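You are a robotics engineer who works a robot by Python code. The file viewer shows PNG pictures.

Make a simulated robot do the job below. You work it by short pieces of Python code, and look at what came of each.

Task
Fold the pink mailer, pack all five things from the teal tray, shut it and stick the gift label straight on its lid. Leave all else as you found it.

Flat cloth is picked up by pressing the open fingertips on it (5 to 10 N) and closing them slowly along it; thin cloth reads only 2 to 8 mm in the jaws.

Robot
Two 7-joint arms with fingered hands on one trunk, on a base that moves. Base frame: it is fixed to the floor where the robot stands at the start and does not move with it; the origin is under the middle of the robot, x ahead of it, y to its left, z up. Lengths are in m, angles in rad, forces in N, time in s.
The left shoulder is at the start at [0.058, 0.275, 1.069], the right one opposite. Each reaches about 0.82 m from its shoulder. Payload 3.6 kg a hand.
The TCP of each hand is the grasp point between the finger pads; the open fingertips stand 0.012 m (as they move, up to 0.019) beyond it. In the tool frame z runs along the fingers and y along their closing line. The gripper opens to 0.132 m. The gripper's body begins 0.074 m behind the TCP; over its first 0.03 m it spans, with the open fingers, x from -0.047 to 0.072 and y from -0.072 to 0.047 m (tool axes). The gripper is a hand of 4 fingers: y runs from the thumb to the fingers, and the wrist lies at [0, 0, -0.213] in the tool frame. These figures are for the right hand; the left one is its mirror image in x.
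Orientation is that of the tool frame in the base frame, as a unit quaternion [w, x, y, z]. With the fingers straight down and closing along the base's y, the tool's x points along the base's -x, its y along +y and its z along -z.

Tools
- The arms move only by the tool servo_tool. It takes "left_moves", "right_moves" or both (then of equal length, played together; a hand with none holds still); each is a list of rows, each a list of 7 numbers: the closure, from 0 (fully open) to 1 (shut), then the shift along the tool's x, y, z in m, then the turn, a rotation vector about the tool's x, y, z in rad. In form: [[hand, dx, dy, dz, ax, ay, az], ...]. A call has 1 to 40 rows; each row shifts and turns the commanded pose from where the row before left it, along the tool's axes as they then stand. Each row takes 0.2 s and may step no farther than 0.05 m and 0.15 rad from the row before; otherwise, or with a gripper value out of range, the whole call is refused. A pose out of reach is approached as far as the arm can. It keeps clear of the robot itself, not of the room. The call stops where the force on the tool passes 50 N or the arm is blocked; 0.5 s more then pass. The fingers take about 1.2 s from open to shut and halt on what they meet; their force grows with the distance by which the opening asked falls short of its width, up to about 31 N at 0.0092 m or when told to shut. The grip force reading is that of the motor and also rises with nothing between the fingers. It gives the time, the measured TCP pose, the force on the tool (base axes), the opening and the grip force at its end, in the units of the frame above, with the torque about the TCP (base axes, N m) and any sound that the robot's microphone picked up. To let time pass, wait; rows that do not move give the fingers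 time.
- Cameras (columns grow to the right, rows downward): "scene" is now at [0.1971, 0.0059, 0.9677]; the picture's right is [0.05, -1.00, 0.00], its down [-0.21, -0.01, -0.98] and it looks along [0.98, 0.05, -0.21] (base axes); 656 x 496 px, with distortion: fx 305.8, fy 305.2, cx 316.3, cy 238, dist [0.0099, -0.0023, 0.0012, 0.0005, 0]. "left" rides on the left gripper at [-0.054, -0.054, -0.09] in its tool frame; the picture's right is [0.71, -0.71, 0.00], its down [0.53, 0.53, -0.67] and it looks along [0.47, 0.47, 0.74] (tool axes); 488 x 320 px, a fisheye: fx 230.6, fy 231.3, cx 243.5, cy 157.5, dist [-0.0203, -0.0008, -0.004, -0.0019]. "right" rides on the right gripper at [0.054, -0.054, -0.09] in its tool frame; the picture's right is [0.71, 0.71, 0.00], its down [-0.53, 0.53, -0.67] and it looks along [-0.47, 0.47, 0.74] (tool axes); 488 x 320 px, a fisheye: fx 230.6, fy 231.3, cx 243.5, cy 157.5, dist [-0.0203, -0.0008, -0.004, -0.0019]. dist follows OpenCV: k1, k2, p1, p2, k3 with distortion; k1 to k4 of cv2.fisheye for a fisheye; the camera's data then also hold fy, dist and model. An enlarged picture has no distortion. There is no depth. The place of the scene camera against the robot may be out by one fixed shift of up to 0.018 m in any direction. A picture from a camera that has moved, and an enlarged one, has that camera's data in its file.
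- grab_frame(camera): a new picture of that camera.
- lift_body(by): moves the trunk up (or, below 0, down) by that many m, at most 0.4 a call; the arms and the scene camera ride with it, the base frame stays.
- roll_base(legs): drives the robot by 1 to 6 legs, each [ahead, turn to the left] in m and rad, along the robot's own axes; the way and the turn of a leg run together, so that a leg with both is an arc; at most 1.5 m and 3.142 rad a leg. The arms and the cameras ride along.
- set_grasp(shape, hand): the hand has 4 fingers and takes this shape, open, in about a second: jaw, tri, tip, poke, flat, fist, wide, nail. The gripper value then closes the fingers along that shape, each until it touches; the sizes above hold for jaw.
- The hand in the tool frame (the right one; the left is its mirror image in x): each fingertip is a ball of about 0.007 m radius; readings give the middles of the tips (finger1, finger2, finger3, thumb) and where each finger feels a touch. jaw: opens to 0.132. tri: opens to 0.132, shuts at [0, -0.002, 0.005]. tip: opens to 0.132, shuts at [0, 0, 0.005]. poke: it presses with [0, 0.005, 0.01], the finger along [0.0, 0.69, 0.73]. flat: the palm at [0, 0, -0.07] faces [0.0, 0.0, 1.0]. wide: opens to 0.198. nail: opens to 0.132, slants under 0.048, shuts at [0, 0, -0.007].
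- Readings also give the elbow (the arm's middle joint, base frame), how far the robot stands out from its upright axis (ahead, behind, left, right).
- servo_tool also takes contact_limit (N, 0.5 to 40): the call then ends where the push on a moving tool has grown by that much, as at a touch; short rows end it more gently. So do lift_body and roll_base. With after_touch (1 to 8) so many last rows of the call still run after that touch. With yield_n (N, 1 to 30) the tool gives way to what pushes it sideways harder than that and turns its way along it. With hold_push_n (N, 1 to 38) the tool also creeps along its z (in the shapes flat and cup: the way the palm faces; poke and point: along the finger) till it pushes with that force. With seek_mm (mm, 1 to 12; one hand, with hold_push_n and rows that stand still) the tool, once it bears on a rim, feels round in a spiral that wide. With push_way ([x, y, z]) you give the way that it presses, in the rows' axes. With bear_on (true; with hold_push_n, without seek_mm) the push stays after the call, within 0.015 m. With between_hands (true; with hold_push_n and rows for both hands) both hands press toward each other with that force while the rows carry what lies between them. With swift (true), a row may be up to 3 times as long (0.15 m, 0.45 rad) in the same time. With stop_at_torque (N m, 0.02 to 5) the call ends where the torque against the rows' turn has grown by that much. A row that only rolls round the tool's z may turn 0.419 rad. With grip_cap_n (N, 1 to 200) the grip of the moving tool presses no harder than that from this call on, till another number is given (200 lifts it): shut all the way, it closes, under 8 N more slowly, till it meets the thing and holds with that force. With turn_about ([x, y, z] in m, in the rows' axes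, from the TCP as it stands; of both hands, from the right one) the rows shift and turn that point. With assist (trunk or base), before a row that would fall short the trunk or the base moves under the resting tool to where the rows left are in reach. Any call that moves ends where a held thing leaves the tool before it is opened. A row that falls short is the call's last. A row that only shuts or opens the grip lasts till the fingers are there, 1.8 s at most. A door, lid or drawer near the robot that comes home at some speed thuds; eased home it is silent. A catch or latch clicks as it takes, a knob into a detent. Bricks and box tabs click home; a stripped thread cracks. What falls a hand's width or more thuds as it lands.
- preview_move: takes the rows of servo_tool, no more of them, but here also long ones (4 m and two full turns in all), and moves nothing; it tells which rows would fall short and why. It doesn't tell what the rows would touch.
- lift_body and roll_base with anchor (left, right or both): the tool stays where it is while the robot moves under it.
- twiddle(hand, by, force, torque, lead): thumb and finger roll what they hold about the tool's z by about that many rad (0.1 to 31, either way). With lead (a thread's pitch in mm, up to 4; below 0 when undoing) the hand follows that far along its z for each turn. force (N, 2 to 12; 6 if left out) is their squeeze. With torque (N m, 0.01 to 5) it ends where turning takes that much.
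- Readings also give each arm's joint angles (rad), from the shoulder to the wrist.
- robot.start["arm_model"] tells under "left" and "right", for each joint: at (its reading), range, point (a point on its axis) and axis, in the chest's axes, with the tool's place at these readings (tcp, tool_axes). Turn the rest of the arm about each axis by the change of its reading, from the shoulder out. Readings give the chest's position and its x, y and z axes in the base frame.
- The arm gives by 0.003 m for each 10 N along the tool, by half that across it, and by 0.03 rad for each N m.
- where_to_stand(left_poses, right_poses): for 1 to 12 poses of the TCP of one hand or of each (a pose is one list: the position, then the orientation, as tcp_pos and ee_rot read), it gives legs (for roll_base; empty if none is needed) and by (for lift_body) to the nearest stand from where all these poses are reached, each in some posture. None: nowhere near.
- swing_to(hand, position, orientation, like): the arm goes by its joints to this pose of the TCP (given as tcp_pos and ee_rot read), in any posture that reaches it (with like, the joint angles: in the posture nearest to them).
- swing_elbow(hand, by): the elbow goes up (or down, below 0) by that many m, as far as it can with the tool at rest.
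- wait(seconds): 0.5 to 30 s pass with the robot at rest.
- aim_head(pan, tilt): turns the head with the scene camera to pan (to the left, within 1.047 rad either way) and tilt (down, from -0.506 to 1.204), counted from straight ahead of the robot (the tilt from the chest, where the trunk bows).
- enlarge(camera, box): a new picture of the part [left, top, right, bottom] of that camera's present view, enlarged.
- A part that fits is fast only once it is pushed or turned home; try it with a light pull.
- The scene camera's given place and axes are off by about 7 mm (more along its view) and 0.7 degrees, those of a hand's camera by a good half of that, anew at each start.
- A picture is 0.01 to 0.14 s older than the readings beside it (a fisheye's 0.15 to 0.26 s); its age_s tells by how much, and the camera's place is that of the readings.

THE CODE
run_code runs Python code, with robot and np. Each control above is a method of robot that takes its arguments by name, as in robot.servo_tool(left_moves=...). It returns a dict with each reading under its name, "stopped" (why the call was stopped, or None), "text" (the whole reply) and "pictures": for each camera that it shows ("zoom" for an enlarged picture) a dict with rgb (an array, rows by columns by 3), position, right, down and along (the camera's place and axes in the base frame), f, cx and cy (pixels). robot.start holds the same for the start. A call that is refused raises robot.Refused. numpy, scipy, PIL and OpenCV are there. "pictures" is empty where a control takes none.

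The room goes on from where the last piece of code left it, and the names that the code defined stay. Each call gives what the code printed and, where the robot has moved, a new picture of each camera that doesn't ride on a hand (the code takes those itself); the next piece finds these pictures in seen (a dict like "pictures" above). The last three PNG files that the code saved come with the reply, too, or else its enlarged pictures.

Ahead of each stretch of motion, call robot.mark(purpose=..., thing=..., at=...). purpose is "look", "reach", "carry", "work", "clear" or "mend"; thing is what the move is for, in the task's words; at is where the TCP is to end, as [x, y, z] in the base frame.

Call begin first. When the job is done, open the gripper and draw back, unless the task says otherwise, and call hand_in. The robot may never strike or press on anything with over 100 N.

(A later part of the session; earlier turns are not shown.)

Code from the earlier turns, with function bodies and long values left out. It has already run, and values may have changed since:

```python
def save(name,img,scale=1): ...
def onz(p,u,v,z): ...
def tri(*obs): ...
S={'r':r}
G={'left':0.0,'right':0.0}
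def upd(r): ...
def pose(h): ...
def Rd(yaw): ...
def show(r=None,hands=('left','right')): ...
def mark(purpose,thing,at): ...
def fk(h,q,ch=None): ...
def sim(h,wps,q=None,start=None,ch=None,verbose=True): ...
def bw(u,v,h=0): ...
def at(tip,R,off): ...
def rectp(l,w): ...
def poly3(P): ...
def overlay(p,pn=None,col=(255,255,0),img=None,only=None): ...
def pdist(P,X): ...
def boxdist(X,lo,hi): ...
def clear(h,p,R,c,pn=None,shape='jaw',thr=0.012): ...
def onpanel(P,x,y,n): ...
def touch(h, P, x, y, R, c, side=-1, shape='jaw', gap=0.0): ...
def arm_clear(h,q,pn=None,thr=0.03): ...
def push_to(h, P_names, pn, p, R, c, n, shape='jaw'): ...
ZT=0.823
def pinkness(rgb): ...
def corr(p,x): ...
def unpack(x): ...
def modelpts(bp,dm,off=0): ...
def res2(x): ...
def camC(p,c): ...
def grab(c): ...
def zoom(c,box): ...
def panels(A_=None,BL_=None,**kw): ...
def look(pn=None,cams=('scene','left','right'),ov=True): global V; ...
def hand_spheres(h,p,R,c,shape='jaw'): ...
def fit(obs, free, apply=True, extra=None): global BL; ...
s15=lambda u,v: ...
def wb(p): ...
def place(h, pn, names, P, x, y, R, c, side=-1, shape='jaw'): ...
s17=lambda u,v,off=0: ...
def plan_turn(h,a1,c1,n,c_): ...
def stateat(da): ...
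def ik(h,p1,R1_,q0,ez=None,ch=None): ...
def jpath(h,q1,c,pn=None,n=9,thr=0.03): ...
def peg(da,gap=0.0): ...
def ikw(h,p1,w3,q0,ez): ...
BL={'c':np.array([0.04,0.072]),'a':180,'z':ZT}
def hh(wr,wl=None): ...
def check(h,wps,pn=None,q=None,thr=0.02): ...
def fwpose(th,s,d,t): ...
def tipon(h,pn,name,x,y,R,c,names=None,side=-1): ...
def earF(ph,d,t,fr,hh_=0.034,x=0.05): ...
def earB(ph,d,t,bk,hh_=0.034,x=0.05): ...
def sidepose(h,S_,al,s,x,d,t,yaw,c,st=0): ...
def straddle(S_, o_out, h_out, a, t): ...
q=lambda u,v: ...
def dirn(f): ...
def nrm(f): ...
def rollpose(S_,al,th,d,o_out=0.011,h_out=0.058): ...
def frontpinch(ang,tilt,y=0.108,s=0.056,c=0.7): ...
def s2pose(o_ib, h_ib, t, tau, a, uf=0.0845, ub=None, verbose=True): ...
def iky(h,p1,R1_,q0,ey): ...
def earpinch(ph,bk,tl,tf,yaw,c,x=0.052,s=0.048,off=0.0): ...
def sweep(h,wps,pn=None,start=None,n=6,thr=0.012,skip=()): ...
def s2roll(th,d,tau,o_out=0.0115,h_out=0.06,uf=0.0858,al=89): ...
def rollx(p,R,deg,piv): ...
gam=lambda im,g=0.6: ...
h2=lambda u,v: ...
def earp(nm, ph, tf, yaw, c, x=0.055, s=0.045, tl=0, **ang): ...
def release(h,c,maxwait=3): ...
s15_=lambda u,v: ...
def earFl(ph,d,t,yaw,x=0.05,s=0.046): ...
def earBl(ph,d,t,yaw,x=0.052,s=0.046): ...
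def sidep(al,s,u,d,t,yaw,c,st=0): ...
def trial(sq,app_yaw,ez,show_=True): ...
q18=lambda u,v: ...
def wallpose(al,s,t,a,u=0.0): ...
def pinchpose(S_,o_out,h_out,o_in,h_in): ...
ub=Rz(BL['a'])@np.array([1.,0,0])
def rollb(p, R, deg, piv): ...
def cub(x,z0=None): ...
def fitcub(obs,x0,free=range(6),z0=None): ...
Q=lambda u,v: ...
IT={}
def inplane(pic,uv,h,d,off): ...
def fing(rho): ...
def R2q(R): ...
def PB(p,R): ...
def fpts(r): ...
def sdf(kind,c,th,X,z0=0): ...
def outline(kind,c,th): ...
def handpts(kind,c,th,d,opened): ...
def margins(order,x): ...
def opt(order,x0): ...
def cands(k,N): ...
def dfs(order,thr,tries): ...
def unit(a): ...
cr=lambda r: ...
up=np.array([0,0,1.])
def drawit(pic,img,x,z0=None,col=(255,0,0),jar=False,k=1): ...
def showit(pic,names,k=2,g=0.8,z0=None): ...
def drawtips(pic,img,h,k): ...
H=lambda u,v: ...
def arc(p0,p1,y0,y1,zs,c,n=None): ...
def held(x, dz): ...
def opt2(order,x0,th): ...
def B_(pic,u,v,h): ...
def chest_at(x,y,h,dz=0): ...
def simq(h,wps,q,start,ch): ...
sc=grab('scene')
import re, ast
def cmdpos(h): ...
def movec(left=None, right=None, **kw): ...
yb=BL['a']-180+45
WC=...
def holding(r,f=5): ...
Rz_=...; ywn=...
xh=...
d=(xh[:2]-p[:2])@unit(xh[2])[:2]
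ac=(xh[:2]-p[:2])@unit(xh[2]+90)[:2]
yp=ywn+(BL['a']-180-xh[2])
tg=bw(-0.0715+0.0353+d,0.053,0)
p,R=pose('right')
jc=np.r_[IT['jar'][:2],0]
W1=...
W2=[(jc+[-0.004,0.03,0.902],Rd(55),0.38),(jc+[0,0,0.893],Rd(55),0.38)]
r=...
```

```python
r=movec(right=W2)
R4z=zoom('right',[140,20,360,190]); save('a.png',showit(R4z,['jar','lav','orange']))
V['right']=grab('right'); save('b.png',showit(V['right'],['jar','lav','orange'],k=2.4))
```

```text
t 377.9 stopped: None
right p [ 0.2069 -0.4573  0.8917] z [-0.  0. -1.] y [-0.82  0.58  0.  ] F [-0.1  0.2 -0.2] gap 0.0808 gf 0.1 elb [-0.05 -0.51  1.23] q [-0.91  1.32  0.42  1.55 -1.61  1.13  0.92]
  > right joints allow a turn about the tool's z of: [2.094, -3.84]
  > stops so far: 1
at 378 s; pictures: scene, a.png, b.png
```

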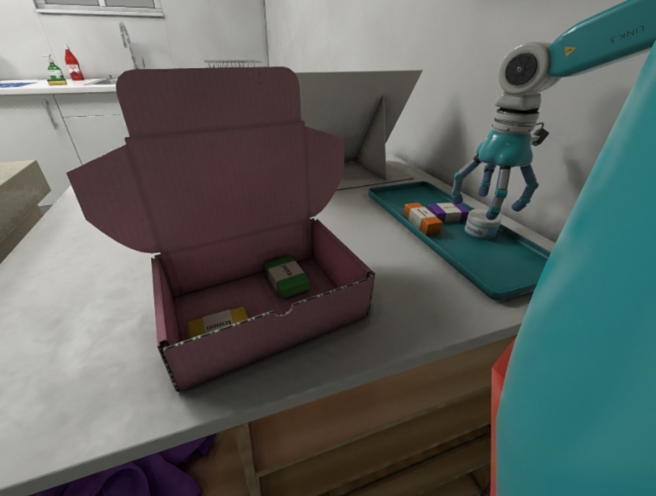

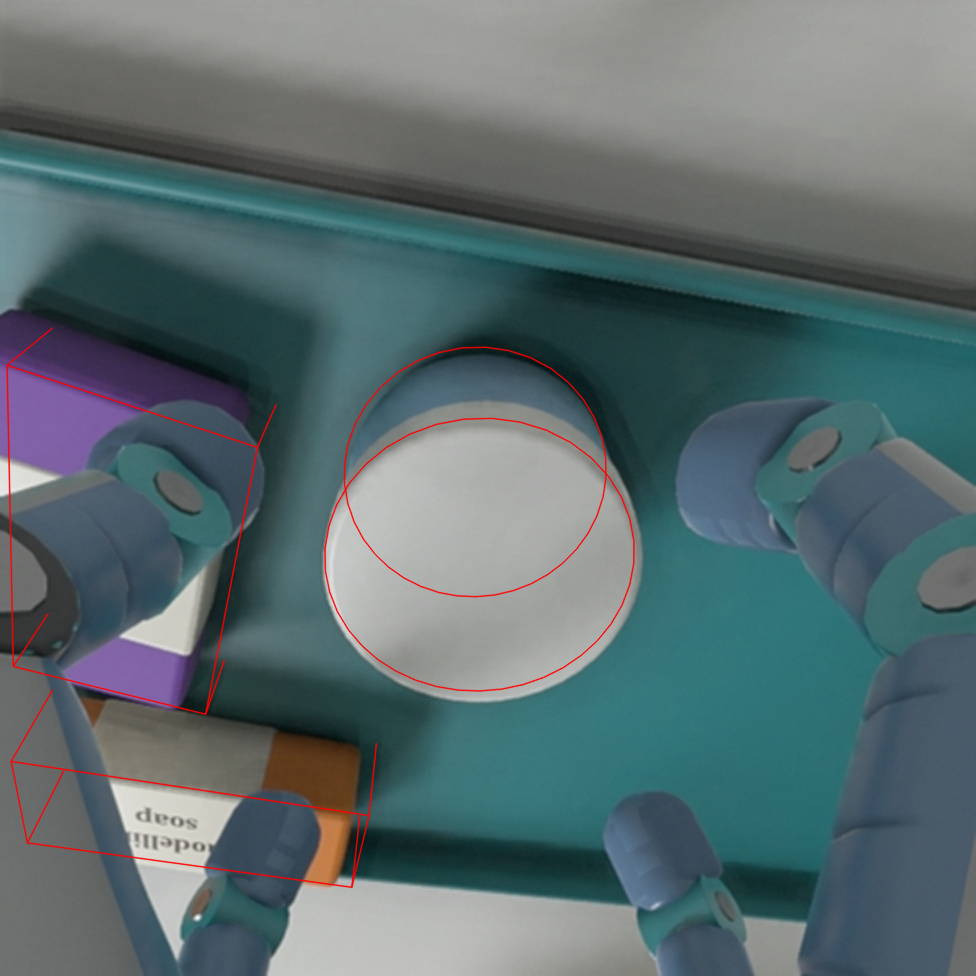

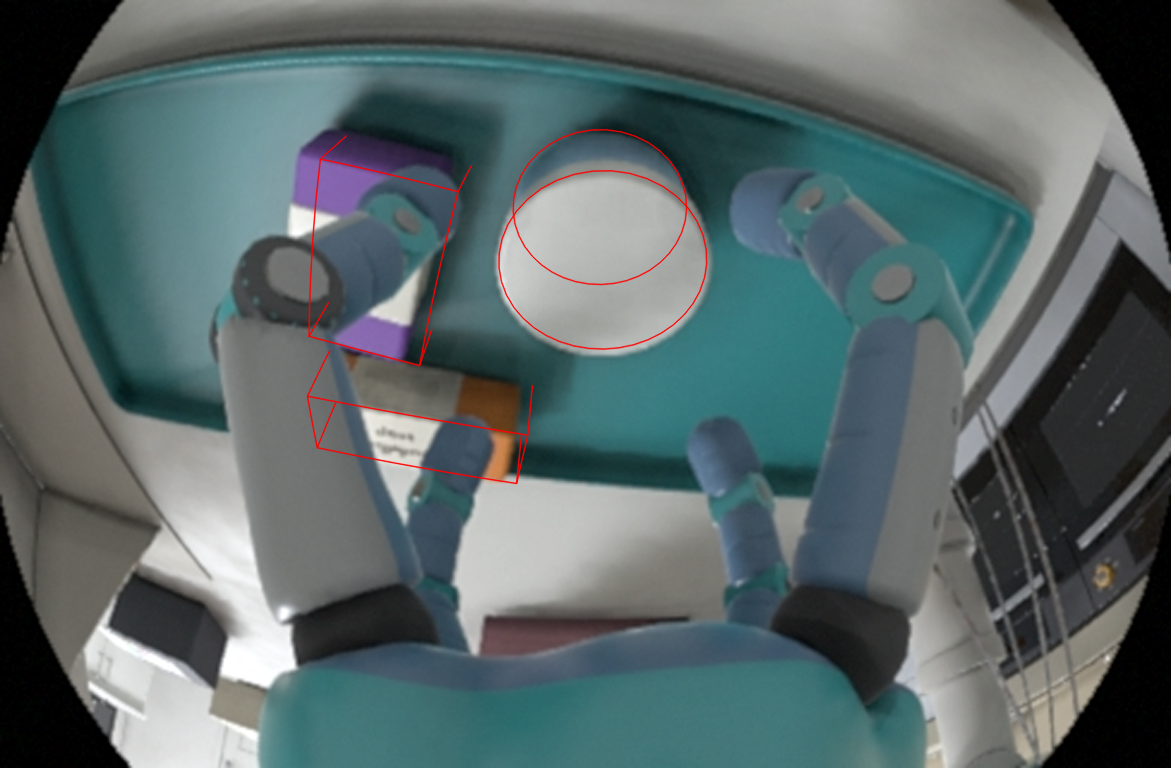

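```python
jc=np.array([0.2047,-0.458,0])
r=movec(right=[(jc+[0,0,0.872],Rd(55),cr(0.046)),(jc+[0,0,0.860],Rd(55),cr(0.045))])
if not r['stopped'] and abs(r['right_ft_force'][2])<2 and not r.get('right_touch'):
    r=upd(robot.servo_tool(right_moves=[[1.0,0,0,0,0,0,0]]*3,grip_cap_n=10)); G['right']=1.0
    if not holding(r): r=upd(robot.wait(seconds=0.5))
    show(r,('right',)); print(r['right_fingertips'])
p,R=pose('right'); tg=bw(-0.024,-0.018,0)
WC=[(p+up*0.022,R,1.0),(p+[-0.003,0.012,0.048],R,1.0),(np.array([0.175,-0.33,0.94]),Rd(55),1.0),(np.array([0.135,-0.18,0.958]),Rd(55),1.0),(np.r_[bw(-0.008,0.04,0)[:2],0.955],Rd(yb),1.0),(np.r_[tg[:2],0.93],Rd(yb),1.0)]
Wc=[(w[0],w[1],0.56) for w in WC]; sweep('right',Wc,start=(p,R,0.56),thr=0.02); check('right',Wc[2:]+[(np.r_[bw(-0.030,-0.018,0)[:2],0.858],Rd(yb),0.5)])
look(cams=('right',),ov=False)
```

```text
t 378.7 stopped: None
right p [ 0.2063 -0.4574  0.8598] z [-0. -0. -1.] y [-0.82  0.58  0.  ] F [ 0.2 -0.2  0. ] gap 0.0744 gf 0.0 elb [-0.04 -0.5   1.21] q [-0.81  1.3   0.29  1.5  -1.65  1.08  0.91]
  > right joints allow a turn about the tool's z of: [2.094, -3.84]
  > stops so far: 1
t 380.5 stopped: None
right p [ 0.2063 -0.4575  0.8597] z [-0. -0. -1.] y [-0.82  0.58 -0.  ] F [ 0.8 -0.6 -0.5] gap 0.051 gf 9.5 elb [-0.04 -0.5   1.21] q [-0.81  1.3   0.29  1.5  -1.66  1.08  0.91]
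  > right_touch: [[0.0292, -0.0003, 0.0059], [-0.0004, 0.0279, 0.0056], [-0.0269, -0.0002, 0.0055], [0.0001, -0.0274, 0.0048]]
  > right joints allow a turn about the tool's z of: [2.094, -3.84]
  > stops so far: 1
[[0.0333, 0.0004, 0.0051], [-0.0012, 0.0314, 0.0049], [-0.0304, -0.0006, 0.0051], [-0.0002, -0.0307, 0.0049]]
  leg 0 [ 0.206 -0.458  0.882] [(13, 'tray/f3tip')]
  leg 1 [ 0.203 -0.446  0.908] []
  leg 2 [ 0.175 -0.33   0.94 ] []
  leg 3 [ 0.135 -0.18   0.958] []
  leg 4 [ 0.144 -0.061  0.955] []
  leg 5 [ 0.151 -0.001  0.93 ] [(10, 'lid+/f3'), (13, 'tuck+/body')]
right elbow [-0.03 -0.5   1.26] wrist [ 0.17 -0.33  1.15] min elbow y -0.51 err 0.000 [-0.97  1.43  0.52  1.99 -1.7   1.2   1.41]
      [ 0.175 -0.33   0.94 ] [] ['wall/arm 49'] Rf2/Lf2 680
right elbow [ 0.06 -0.43  1.29] wrist [ 0.13 -0.18  1.17] min elbow y -0.49 err 0.000 [-0.19  1.73 -0.22  2.27 -1.71  1.15  2.01]
      [ 0.135 -0.18   0.958] [] [] Rf2/Lf2 526
right elbow [ 0.11 -0.35  1.16] wrist [ 0.14 -0.06  1.17] min elbow y -0.42 err 0.000 [ 0.41  1.24 -0.53  2.15 -1.88  1.62  2.18]
      [ 0.144 -0.061  0.955] [] [] Rf2/Lf2 430
right elbow [ 0.12 -0.29  1.13] wrist [ 0.15 -0.    1.14] min elbow y -0.32 err 0.000 [ 0.55  1.04 -0.65  1.99 -1.98  1.67  2.2 ]
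      [ 0.151 -0.001  0.93 ] ['lid+/f3 10', 'tuck+/body 13'] ['tuck/arm 20'] Rf2/Lf2 393
right elbow [ 0.11 -0.28  1.1 ] wrist [ 0.16 -0.    1.07] min elbow y -0.29 err 0.000 [ 0.49  0.96 -0.74  1.84 -2.11  1.53  2.12]
      [ 0.157 -0.     0.858] ['back+/th 0', 'lid+/th 0', 'tuck+/wrist 11'] ['lid/arm 14', 'tuck/arm 8'] Rwrist/Lf3 404
at 381 s; pictures: scene, b.png
```

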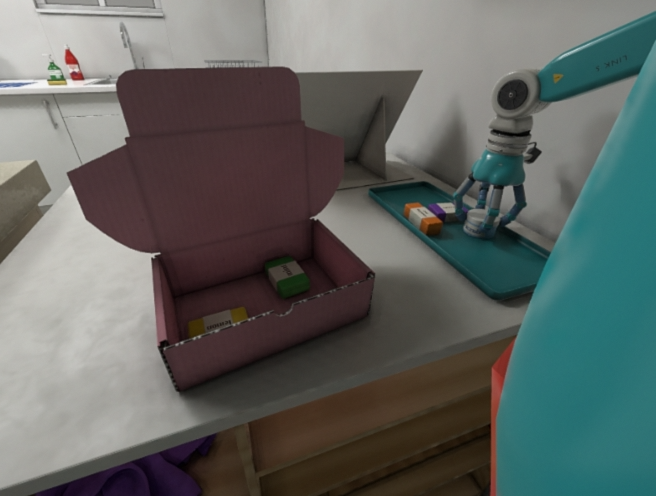

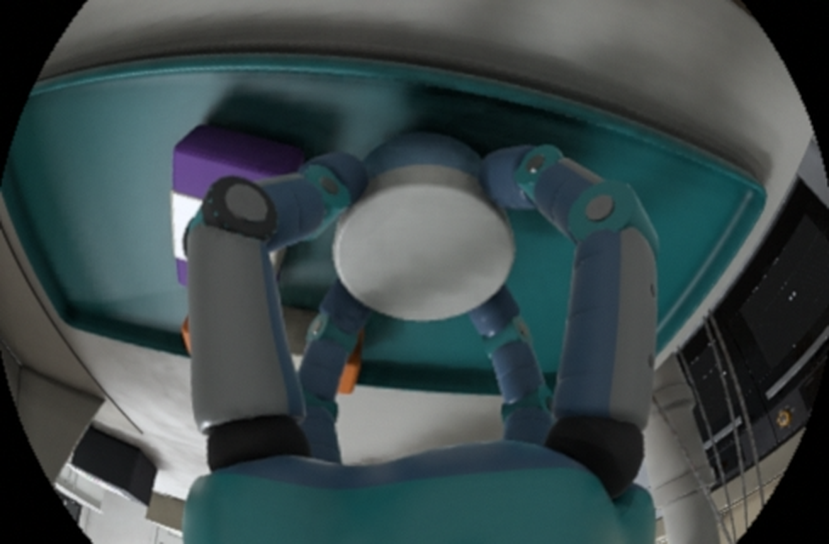

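```python
mark('carry','salt scrub jar',np.r_[bw(-0.029,-0.018,0)[:2],0.858])
WC[-1]=(np.r_[bw(-0.022,-0.016,0)[:2],0.925],Rd(yb),1.0)
r=movec(right=WC); p,R=pose('right'); print(wb(p))
V['right']=grab('right'); save('b.png',overlay(dict(V['right'],rgb=gam(V['right']['rgb'],0.6)),panels()),2.4)
Rz_=zoom('right',[150,0,370,200]); save('a.png',gam(Rz_['rgb'],0.7),2)
```

```text
t 384.0 stopped: None
right p [ 0.1478 -0.004   0.9272] z [ 0.  0. -1.] y [-0.82  0.58  0.  ] F [-0.7 -0.  -1. ] gap 0.0506 gf 10.3 elb [ 0.12 -0.29  1.12] q [ 0.51  1.01 -0.61  2.01 -2.01  1.7   2.18]
  > right_touch: [[0.0277, -0.0006, 0.0049], [-0.0001, 0.0282, 0.0047], [-0.0269, -0.0005, 0.005], [0.0004, -0.0268, 0.0053]]
  > right joints allow a turn about the tool's z of: [0.873, -5.236]
  > stops so far: 1
[-0.0207 -0.0157  0.1042]
at 384 s; pictures: scene, b.png, a.png
```

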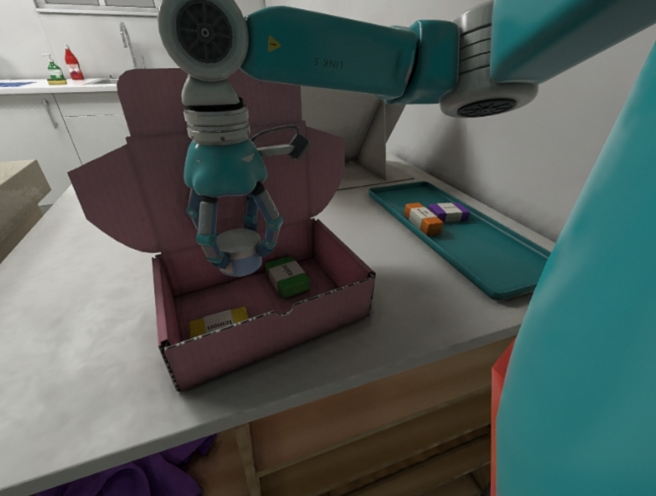

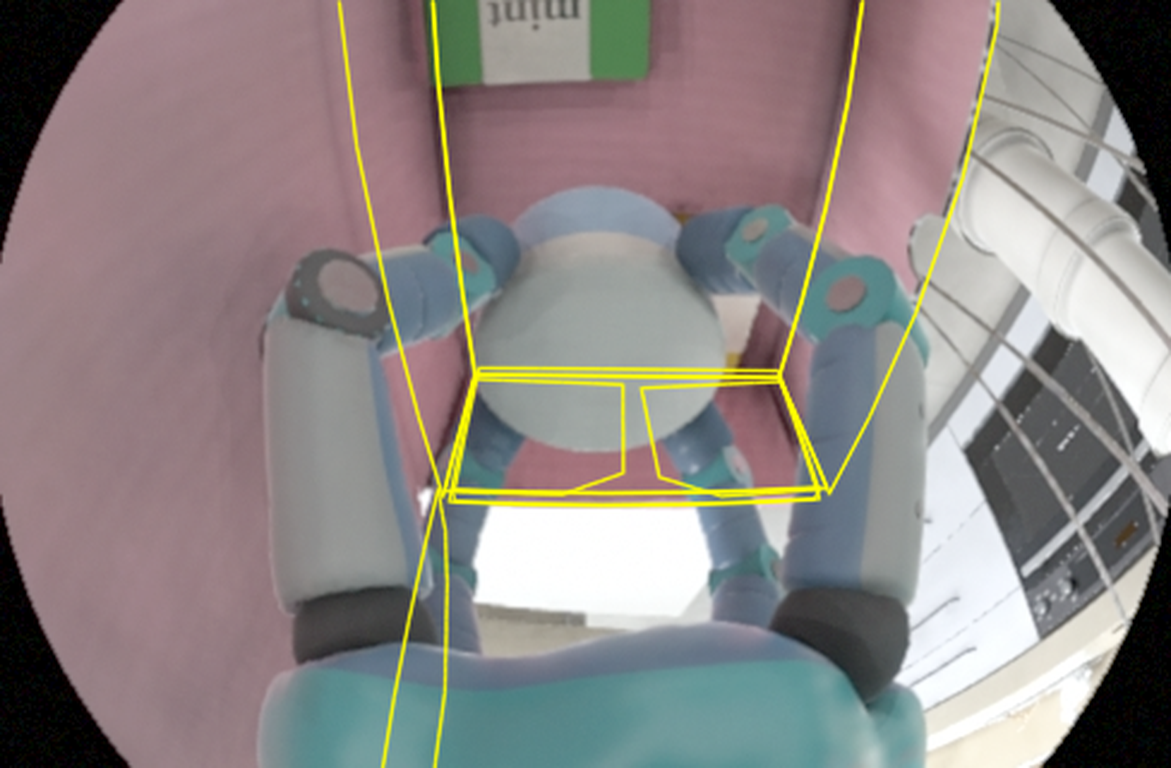

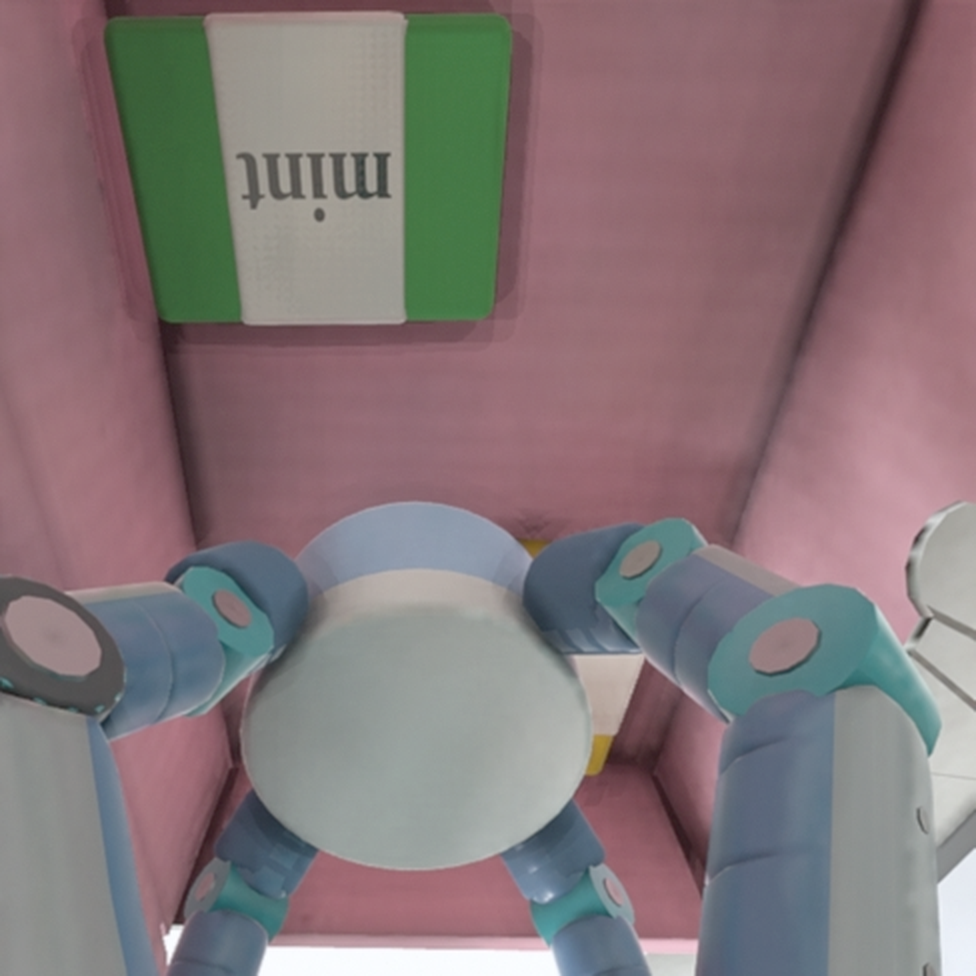

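```python
print('mint',[B_(Rz_,u,v,0.020) for u,v in((106,18),(513,14),(493,320),(161,323))],'lemon front edge',B_(Rz_,641,660,0.02),B_(Rz_,598,775,0.02),'floor back',B_(Rz_,178,420,0),'front',B_(Rz_,770,440,0))
tg=bw(-0.0285,-0.017,0)
r=movec(right=[(np.r_[bw(-0.026,-0.017,0)[:2],0.905],Rd(yb),1.0),(np.r_[tg[:2],0.886],Rd(yb),1.0)])
if not r['stopped'] and np.linalg.norm(r['right_ft_force'])<2.5:
    r=movec(right=[(np.r_[tg[:2],0.851],Rd(yb),1.0,8)],contact_limit=2.0); print(wb(pose('right')[0]))
look(cams=('right',),ov=False)
```

```text
mint [array([-0.0726,  0.0699,  0.02  ]), array([-0.004,  0.071,  0.02 ]), array([-0.003,  0.026,  0.02 ]), array([-0.0725,  0.0248,  0.02  ])] lemon front edge [ 0.0475 -0.0583  0.02  ] [ 0.0438 -0.1032  0.02  ] floor back [-0.0781 -0.0008  0.    ] front [ 0.0729 -0.0041  0.    ]
t 384.9 stopped: None
right p [ 0.1553 -0.0014  0.8866] z [ 0.  0. -1.] y [-0.81  0.58 -0.  ] F [-0.1 -0.3 -0.3] gap 0.0506 gf 10.6 elb [ 0.11 -0.29  1.1 ] q [ 0.48  0.97 -0.65  1.91 -2.09  1.62  2.13]
  > right_touch: [[0.0273, -0.0002, 0.0052], [-0.0007, 0.0276, 0.0048], [-0.0268, 0.0004, 0.0047], [0.0007, -0.0272, 0.0048]]
  > right joints allow a turn about the tool's z of: [1.222, -5.236]
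  > stops so far: 1
t 387.1 stopped: stopped in row 8 (right hand): the force on the tool changed by as much as was asked; the commanded pose now lies on the row's line, as far along as the tool got
right p [ 0.1565 -0.0031  0.8576] z [ 0.  0. -1.] y [-0.81  0.58 -0.  ] F [-0.1 -0.2  0. ] gap 0.051 gf 10.2 elb [ 0.11 -0.29  1.09] q [ 0.45  0.94 -0.69  1.86 -2.14  1.56  2.1 ]
  > right_touch: [[0.0285, -0.0003, 0.0054], [0.0001, 0.0281, 0.004], [-0.0273, 0.0004, 0.0043], [-0.0003, -0.0268, 0.0054]]
  > right joints allow a turn about the tool's z of: [1.396, -5.236]
  > stops so far: 1
  > stopped in row 8 (right hand): the force on the tool changed by as much as was asked; the commanded pose now lies on the row's line, as far along as the tool got
[-0.0294 -0.0151  0.0346]
at 387 s; pictures: scene, b.png
```

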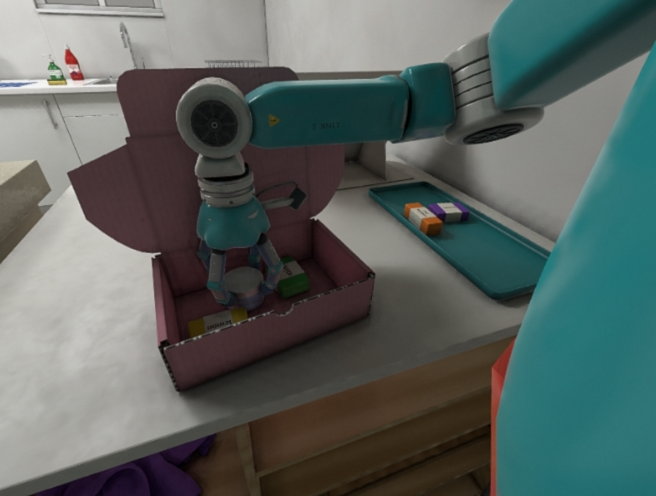

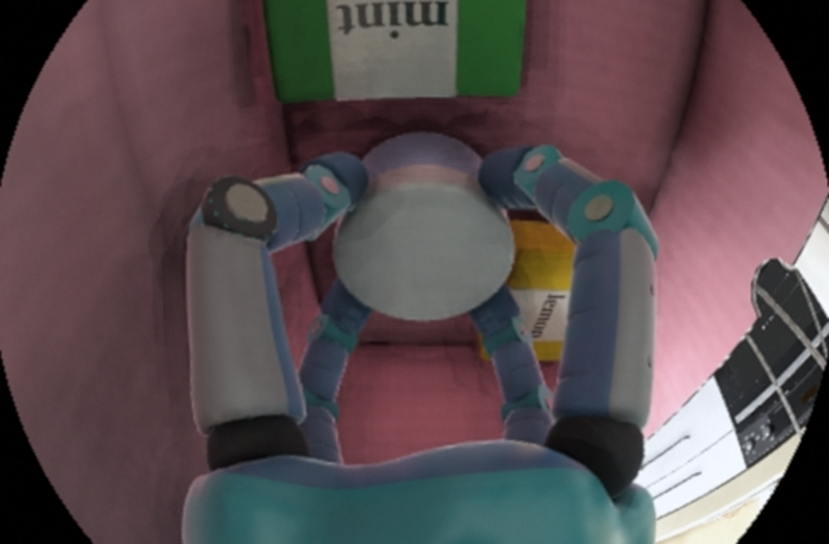

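```python
p,R=pose('right'); mark('clear','salt scrub jar',p+up*0.07)
r=release('right',cr(0.0385)); p,R=pose('right')
IT['orange'][:2]=[0.266,-0.3685]; oc=np.r_[IT['orange'][:2],0]; yo=IT['orange'][2]+135
W1=[(p+up*0.022,R,G['right']),(p+up*0.05+ub*0.012,R,G['right']),(np.r_[bw(-0.005,0.06,0)[:2],0.932],Rd(55),0.52),(np.array([0.14,-0.19,0.935]),Rd(58),0.52),(np.array([0.195,-0.295,0.92]),Rd(88),0.5),(np.array([0.245,-0.355,0.903]),Rd(120),0.5),(oc+[0,0,0.893],Rd(yo),0.5)]
sweep('right',W1,thr=0.015); q_=check('right',W1[3:])
mark('reach','modelling soap',oc+[0,0,0.851])
if r['right_finger_force']<1.5 and abs(q_[6])<2.5:
    r=movec(right=W1)
    R5z=zoom('right',[140,20,360,190]); save('a.png',showit(R5z,['lav','orange']))
    V['right']=grab('right'); save('b.png',showit(V['right'],['lav','orange'],k=2.4))
```

```text
released right [0.038 0.038 0.037 0.038] want 0.038 gf 0.1 waits 0 None None
  leg 0 [ 0.155 -0.004  0.878] [(2, 'back+/f3'), (2, 'lid+/f3'), (12, 'tuck+/wrist')]
  leg 1 [ 0.144 -0.006  0.906] [(11, 'back+/f3'), (5, 'lid+/f3'), (14, 'tuck+/wrist')]
  leg 2 [ 0.145 -0.081  0.932] []
  leg 3 [ 0.14  -0.19   0.935] []
  leg 4 [ 0.195 -0.295  0.92 ] []
  leg 5 [ 0.245 -0.355  0.903] []
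  leg 6 [ 0.266 -0.368  0.893] []
right elbow [ 0.06 -0.44  1.27] wrist [ 0.14 -0.19  1.15] min elbow y -0.44 err 0.000 [-0.23  1.66 -0.23  2.23 -1.78  1.15  1.92]
      [ 0.14  -0.19   0.935] [] [] Rf2/Lf2 541
right elbow [ 0.06 -0.4   1.37] wrist [ 0.19 -0.29  1.13] min elbow y -0.44 err 0.000 [-0.58  2.05 -0.32  1.94 -1.32  0.58  0.88]
      [ 0.195 -0.295  0.92 ] [] ['shelf/arm -19'] Rf3/Lf2 661
right elbow [ 0.05 -0.44  1.32] wrist [ 0.24 -0.35  1.12] min elbow y -0.44 err 0.000 [-0.5   1.83 -0.32  1.64 -1.26  0.77  0.01]
      [ 0.245 -0.355  0.903] [] ['shelf/arm 33'] Rf3/Lf2 731
right elbow [ 0.05 -0.45  1.28] wrist [ 0.27 -0.37  1.11] min elbow y -0.45 err 0.000 [-0.39  1.7  -0.32  1.51 -1.33  0.9  -0.26]
      [ 0.266 -0.368  0.893] [] [] Rf3/Lf2 755
t 392.5 stopped: None
right p [ 0.2641 -0.3688  0.8908] z [-0.01 -0.   -1.  ] y [-0.74 -0.67  0.01] F [-0.8 -0.2  0.1] gap 0.0658 gf 0.0 elb [ 0.03 -0.47  1.24] q [-0.49  1.55 -0.04  1.51 -1.51  1.06 -0.24]
  > right joints allow a turn about the tool's z of: [3.142, -2.618]
  > stops so far: 1
at 392 s; pictures: scene, a.png, b.png
```

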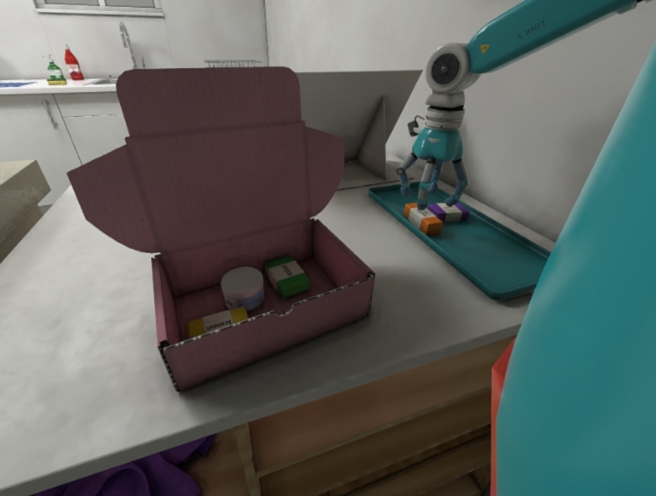

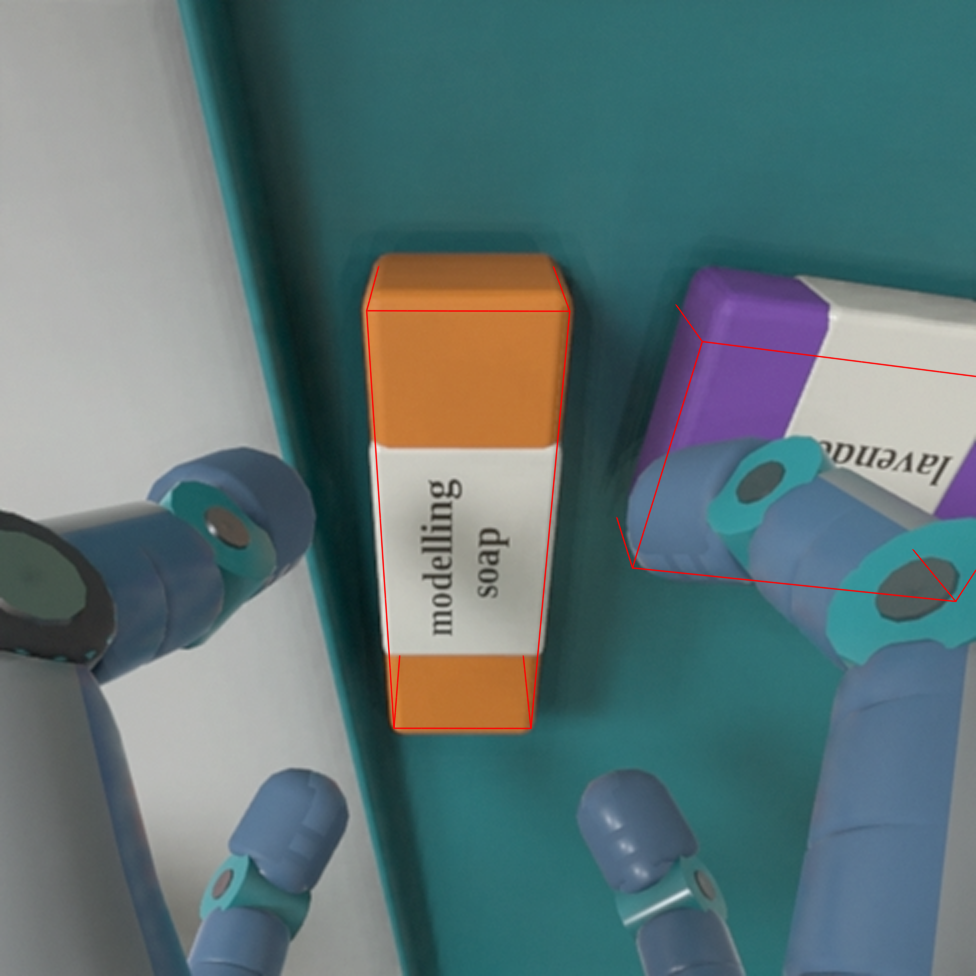

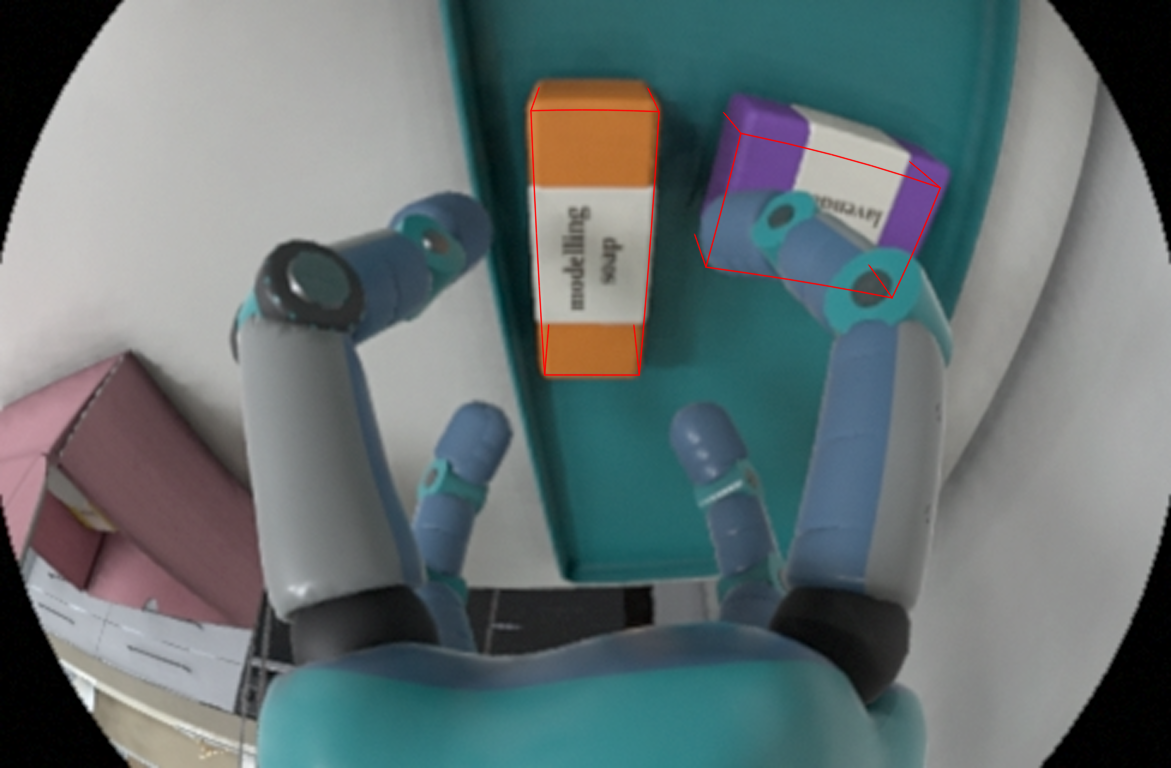

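```python
IT['orange']=fitcub([(R5z,(1,1,1),H(363,300)),(R5z,(1,-1,1),H(574,300)),(R5z,(-1,1,1),H(390,733)),(R5z,(-1,-1,1),H(535,733)),(R5z,(1,1,0),H(378,254)),(R5z,(1,-1,0),H(553,254))],IT['orange'],z0=0.826)
for z in(0.836,0.839): print('rim crest',onz(R5z,*H(262,340),z).round(4),onz(R5z,*H(345,720),z).round(4),'outer',onz(R5z,*H(254,340),z).round(4))
print('lav',onz(R5z,*H(700,290),0.847).round(4),onz(R5z,*H(637,480),0.847).round(4))
print('tray near rim (scene)',tri((V['right'],568/2.4,580/2.4),(sc,793/1.6,470/1.6)))
oc=np.r_[IT['orange'][:2],0]; yo=IT['orange'][2]+135
pg=oc+[0,0,0.851]; tg=bw(0.028,0.03,0)
WC=[(pg+up*0.022,Rd(yo),0.62),(pg+[-0.008,0.006,0.05],Rd(yo-5),0.62),(np.array([0.19,-0.29,0.93]),Rd(90),0.62),(np.array([0.135,-0.19,0.945]),Rd(62),0.62),(np.r_[bw(0.022,0.07,0)[:2],0.942],Rd(yb),0.62),(np.r_[tg[:2],0.92],Rd(yb),0.62),(np.r_[tg[:2],0.85],Rd(yb),0.62)]
q0=sim('right',[(pg,Rd(yo))]); p,R=pose('right')
for ez in(None,1.17,1.13,1.09):
    qe=q0 if ez is None else sim('right',[(pg,Rd(yo))],q=ik('right',p,R,np.array(S['r']['right_joint angles']),ez=ez)[0],verbose=False)
    print(ez,fk('right',qe)[2][3].round(2),simq('right',WC,qe,(pg,Rd(yo)),None))
```

```text
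[ 0.2676 -0.3687 -2.9658  0.0871  0.0311  0.029 ] res [0.3 0.4 1.2 1.1 0.9 1.1]
rim crest [ 0.3018 -0.3349  0.836 ] [ 0.2124 -0.3367  0.836 ] outer [ 0.3019 -0.3335  0.836 ]
rim crest [ 0.3027 -0.3356  0.839 ] [ 0.215  -0.3373  0.839 ] outer [ 0.3027 -0.3342  0.839 ]
lav [ 0.3087 -0.4071  0.847 ] [ 0.2778 -0.4006  0.847 ]
tray near rim (scene) (array([ 0.0427, -0.3423,  0.8333]), [0.0037, 0.0037])
right elbow [ 0.03 -0.46  1.21] wrist [ 0.27 -0.37  1.06] min elbow y -0.46 err 0.000 [-0.34  1.45 -0.19  1.42 -1.6   1.05 -0.26]
None [ 0.03 -0.46  1.21] ymin -0.46 z 1.23..1.40 err 0.080 j2 1.51..2.57 j4 1.46..2.21 j6max 1.05 j1min -1.15
1.17 [ 0.01 -0.46  1.15] ymin -0.48 z 1.05..1.18 err 0.000 j2 0.87..1.28 j4 1.47..2.27 j6max 1.85 j1min -0.55
1.13 [-0.01 -0.45  1.11] ymin -0.47 z 1.02..1.13 err 0.000 j2 0.74..1.12 j4 1.47..2.27 j6max 2.01 j1min -0.43
1.09 [-0.02 -0.43  1.08] ymin -0.44 z 1.02..1.09 err 0.000 j2 0.74..0.96 j4 1.47..2.27 j6max 2.01 j1min -0.31
at 392 s; pictures: none, as the robot has not moved
```

```python
r=upd(robot.swing_elbow(hand='right',by=-0.075)); show(r,('right',))
pg=oc+[-0.001,0.0003,0.8512]
r=movec(right=[(pg+up*0.022,Rd(yo),cr(0.0368))],quiet=True)
r=movec(right=[(pg,Rd(yo),cr(0.0368),4)],contact_limit=2.0)
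if not r['stopped'] and not r.get('right_touch'):
    r=upd(robot.servo_tool(right_moves=[[1.0,0,0,0,0,0,0]]*3,grip_cap_n=3)); G['right']=1.0
    for i in range(3):
        if r['right_finger_force']>2: break
        r=upd(robot.wait(seconds=0.5))
    show(r,('right',)); print(r['right_fingertips'])
Rz_=zoom('right',[140,40,360,210]); save('a.png',showit(Rz_,['orange']))
```

```text
t 393.7 stopped: None
right p [ 0.2643 -0.3701  0.8918] z [-0.01 -0.   -1.  ] y [-0.74 -0.67  0.01] F [-0.6 -0.6 -0.5] gap 0.0658 gf 0.0 elb [ 0.   -0.47  1.17] q [-0.43  1.25  0.26  1.51 -1.83  1.39 -0.27]
  > stops so far: 1
t 395.6 stopped: None
right p [ 0.265  -0.3684  0.8525] z [ 0. -0. -1.] y [-0.74 -0.67  0.  ] F [ 0.6 -0.1 -0.2] gap 0.0589 gf 0.0 elb [ 0.   -0.46  1.14] q [-0.37  1.19  0.16  1.45 -1.89  1.32 -0.3 ]
  > right joints allow a turn about the tool's z of: [3.84, -2.618]
  > stops so far: 1
t 397.0 stopped: None
right p [ 0.2651 -0.3683  0.8524] z [ 0. -0. -1.] y [-0.74 -0.67  0.  ] F [-0.4 -0.4  0.6] gap 0.0446 gf 2.6 elb [-0.   -0.46  1.15] q [-0.37  1.19  0.16  1.45 -1.89  1.32 -0.3 ]
  > right_touch: [[0.0272, -0.003, 0.0042], [-0.0044, 0.0258, 0.0051], [-0.026, 0.0042, 0.0047], [0.003, -0.0247, 0.0055]]
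  > right joints allow a turn about the tool's z of: [3.84, -2.618]
  > stops so far: 1
[[0.0304, -0.0001, 0.0059], [0.0, 0.0306, 0.0043], [-0.0308, 0.0007, 0.0044], [0.0, -0.0293, 0.0065]]
at 397 s; pictures: scene, a.png
```

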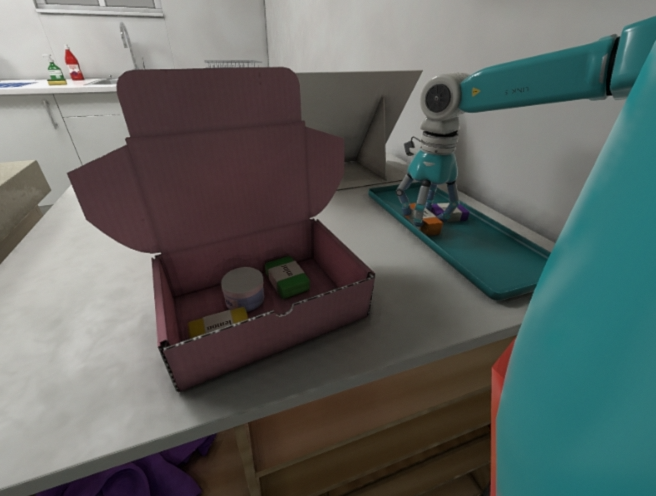

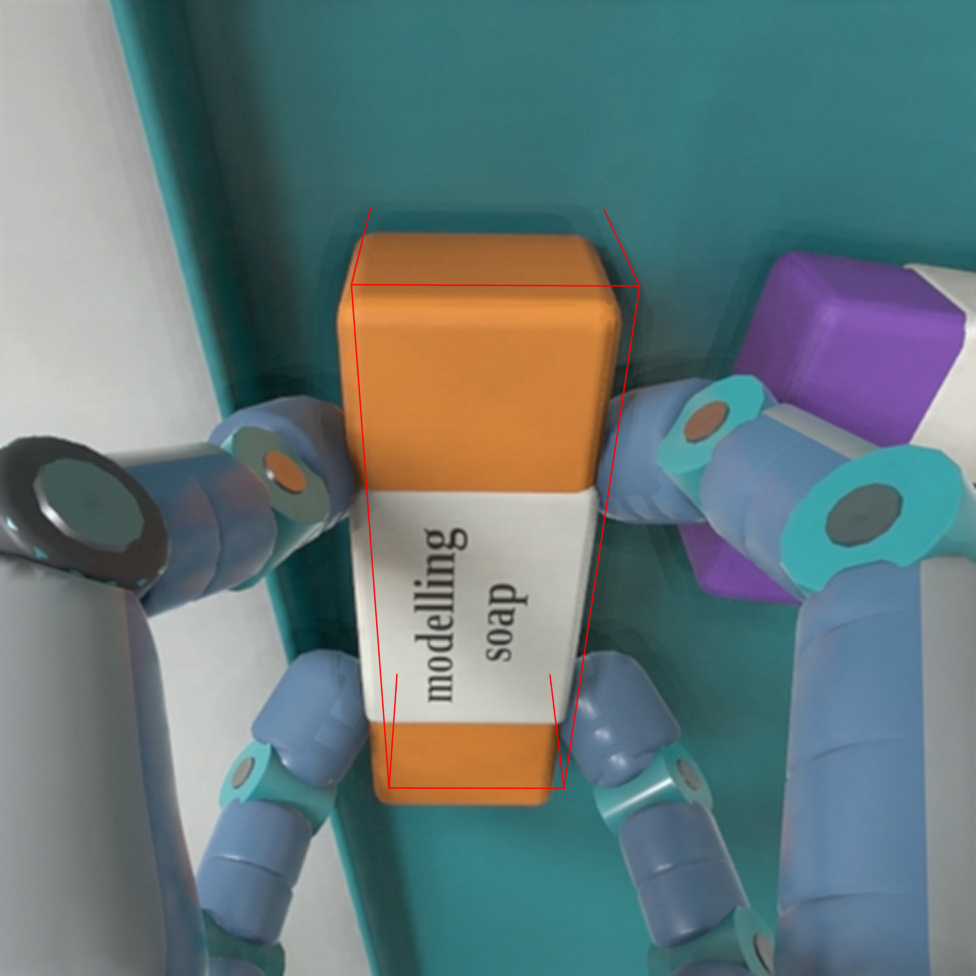

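```python
p,R=pose('right'); tg=bw(0.0275,0.03,0)
WC=[(p+[-0.008,0.006,0.05],Rd(yo-5),1.0),(np.array([0.19,-0.29,0.93]),Rd(90),1.0),(np.array([0.135,-0.19,0.947]),Rd(62),1.0),(np.r_[bw(0.022,0.07,0)[:2],0.944],Rd(yb),1.0),(np.r_[tg[:2],0.92],Rd(yb),1.0)]
print(simq('right',WC,np.array(S['r']['right_joint angles']),(p,R),None)); sweep('right',[(w[0],w[1],0.64) for w in WC],start=(p,R,0.64),thr=0.02)
mark('carry','modelling soap',np.r_[tg[:2],0.85])
r=movec(right=[(p+up*0.008,R,1.0),(p+up*0.02,R,1.0)])
def omask(pic):
    a=pic['rgb'].astype(float); return (a[...,0]>1.35*a[...,1])&(a[...,0]>2*a[...,2])&(a[...,0]>60)
z2=zoom('right',[140,40,360,210]); m1,m2=omask(Rz_),omask(z2); iou=(m1&m2).sum()/(m1|m2).sum(); print('iou',iou)
if iou>0.9 and not r['stopped']:
    r=movec(right=WC); z2=zoom('right',[140,40,360,210]); print(wb(pose('right')[0]))
save('a.png',gam(z2['rgb'],0.7),2)
V['right']=grab('right'); save('b.png',overlay(dict(V['right'],rgb=gam(V['right']['rgb'],0.6)),panels()),2.4)
```

```text
ymin -0.48 z 1.06..1.17 err 0.000 j2 0.90..1.26 j4 1.51..2.27 j6max 1.88 j1min -0.54
  leg 0 [ 0.257 -0.362  0.902] [(10, 'tray/f3tip')]
  leg 1 [ 0.19 -0.29  0.93] []
  leg 2 [ 0.135 -0.19   0.947] []
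  leg 3 [ 0.12  -0.096  0.944] []
  leg 4 [ 0.108 -0.057  0.92 ] []
t 397.8 stopped: None
right p [ 0.2644 -0.3673  0.8731] z [ 0. -0. -1.] y [-0.74 -0.67  0.  ] F [-0.1  0.4 -0.6] gap 0.0446 gf 2.8 elb [ 0.   -0.47  1.16] q [-0.41  1.23  0.2   1.49 -1.86  1.35 -0.28]
  > right_touch: [[0.0267, -0.0026, 0.0062], [-0.004, 0.0262, 0.0047], [-0.0261, 0.0041, 0.0052], [0.0026, -0.0263, 0.0066]]
  > right joints allow a turn about the tool's z of: [3.84, -2.618]
  > stops so far: 1
iou 0.9860116001364722
t 401.3 stopped: None
right p [ 0.1058 -0.0566  0.919 ] z [-0.  0. -1.] y [-0.81  0.58  0.01] F [-0.9 -1.  -1.2] gap 0.0445 gf 3.2 elb [ 0.09 -0.35  1.1 ] q [ 0.27  1.06 -0.47  2.22 -2.06  1.72  2.22]
  > right_touch: [[0.0277, -0.0031, 0.0061], [-0.0042, 0.0254, 0.0049], [-0.0254, 0.0045, 0.0051], [0.0022, -0.0258, 0.0065]]
  > right joints allow a turn about the tool's z of: [0.873, -5.411]
  > stops so far: 1
[0.0293 0.0293 0.096 ]
at 401 s; pictures: scene, a.png, b.png
```

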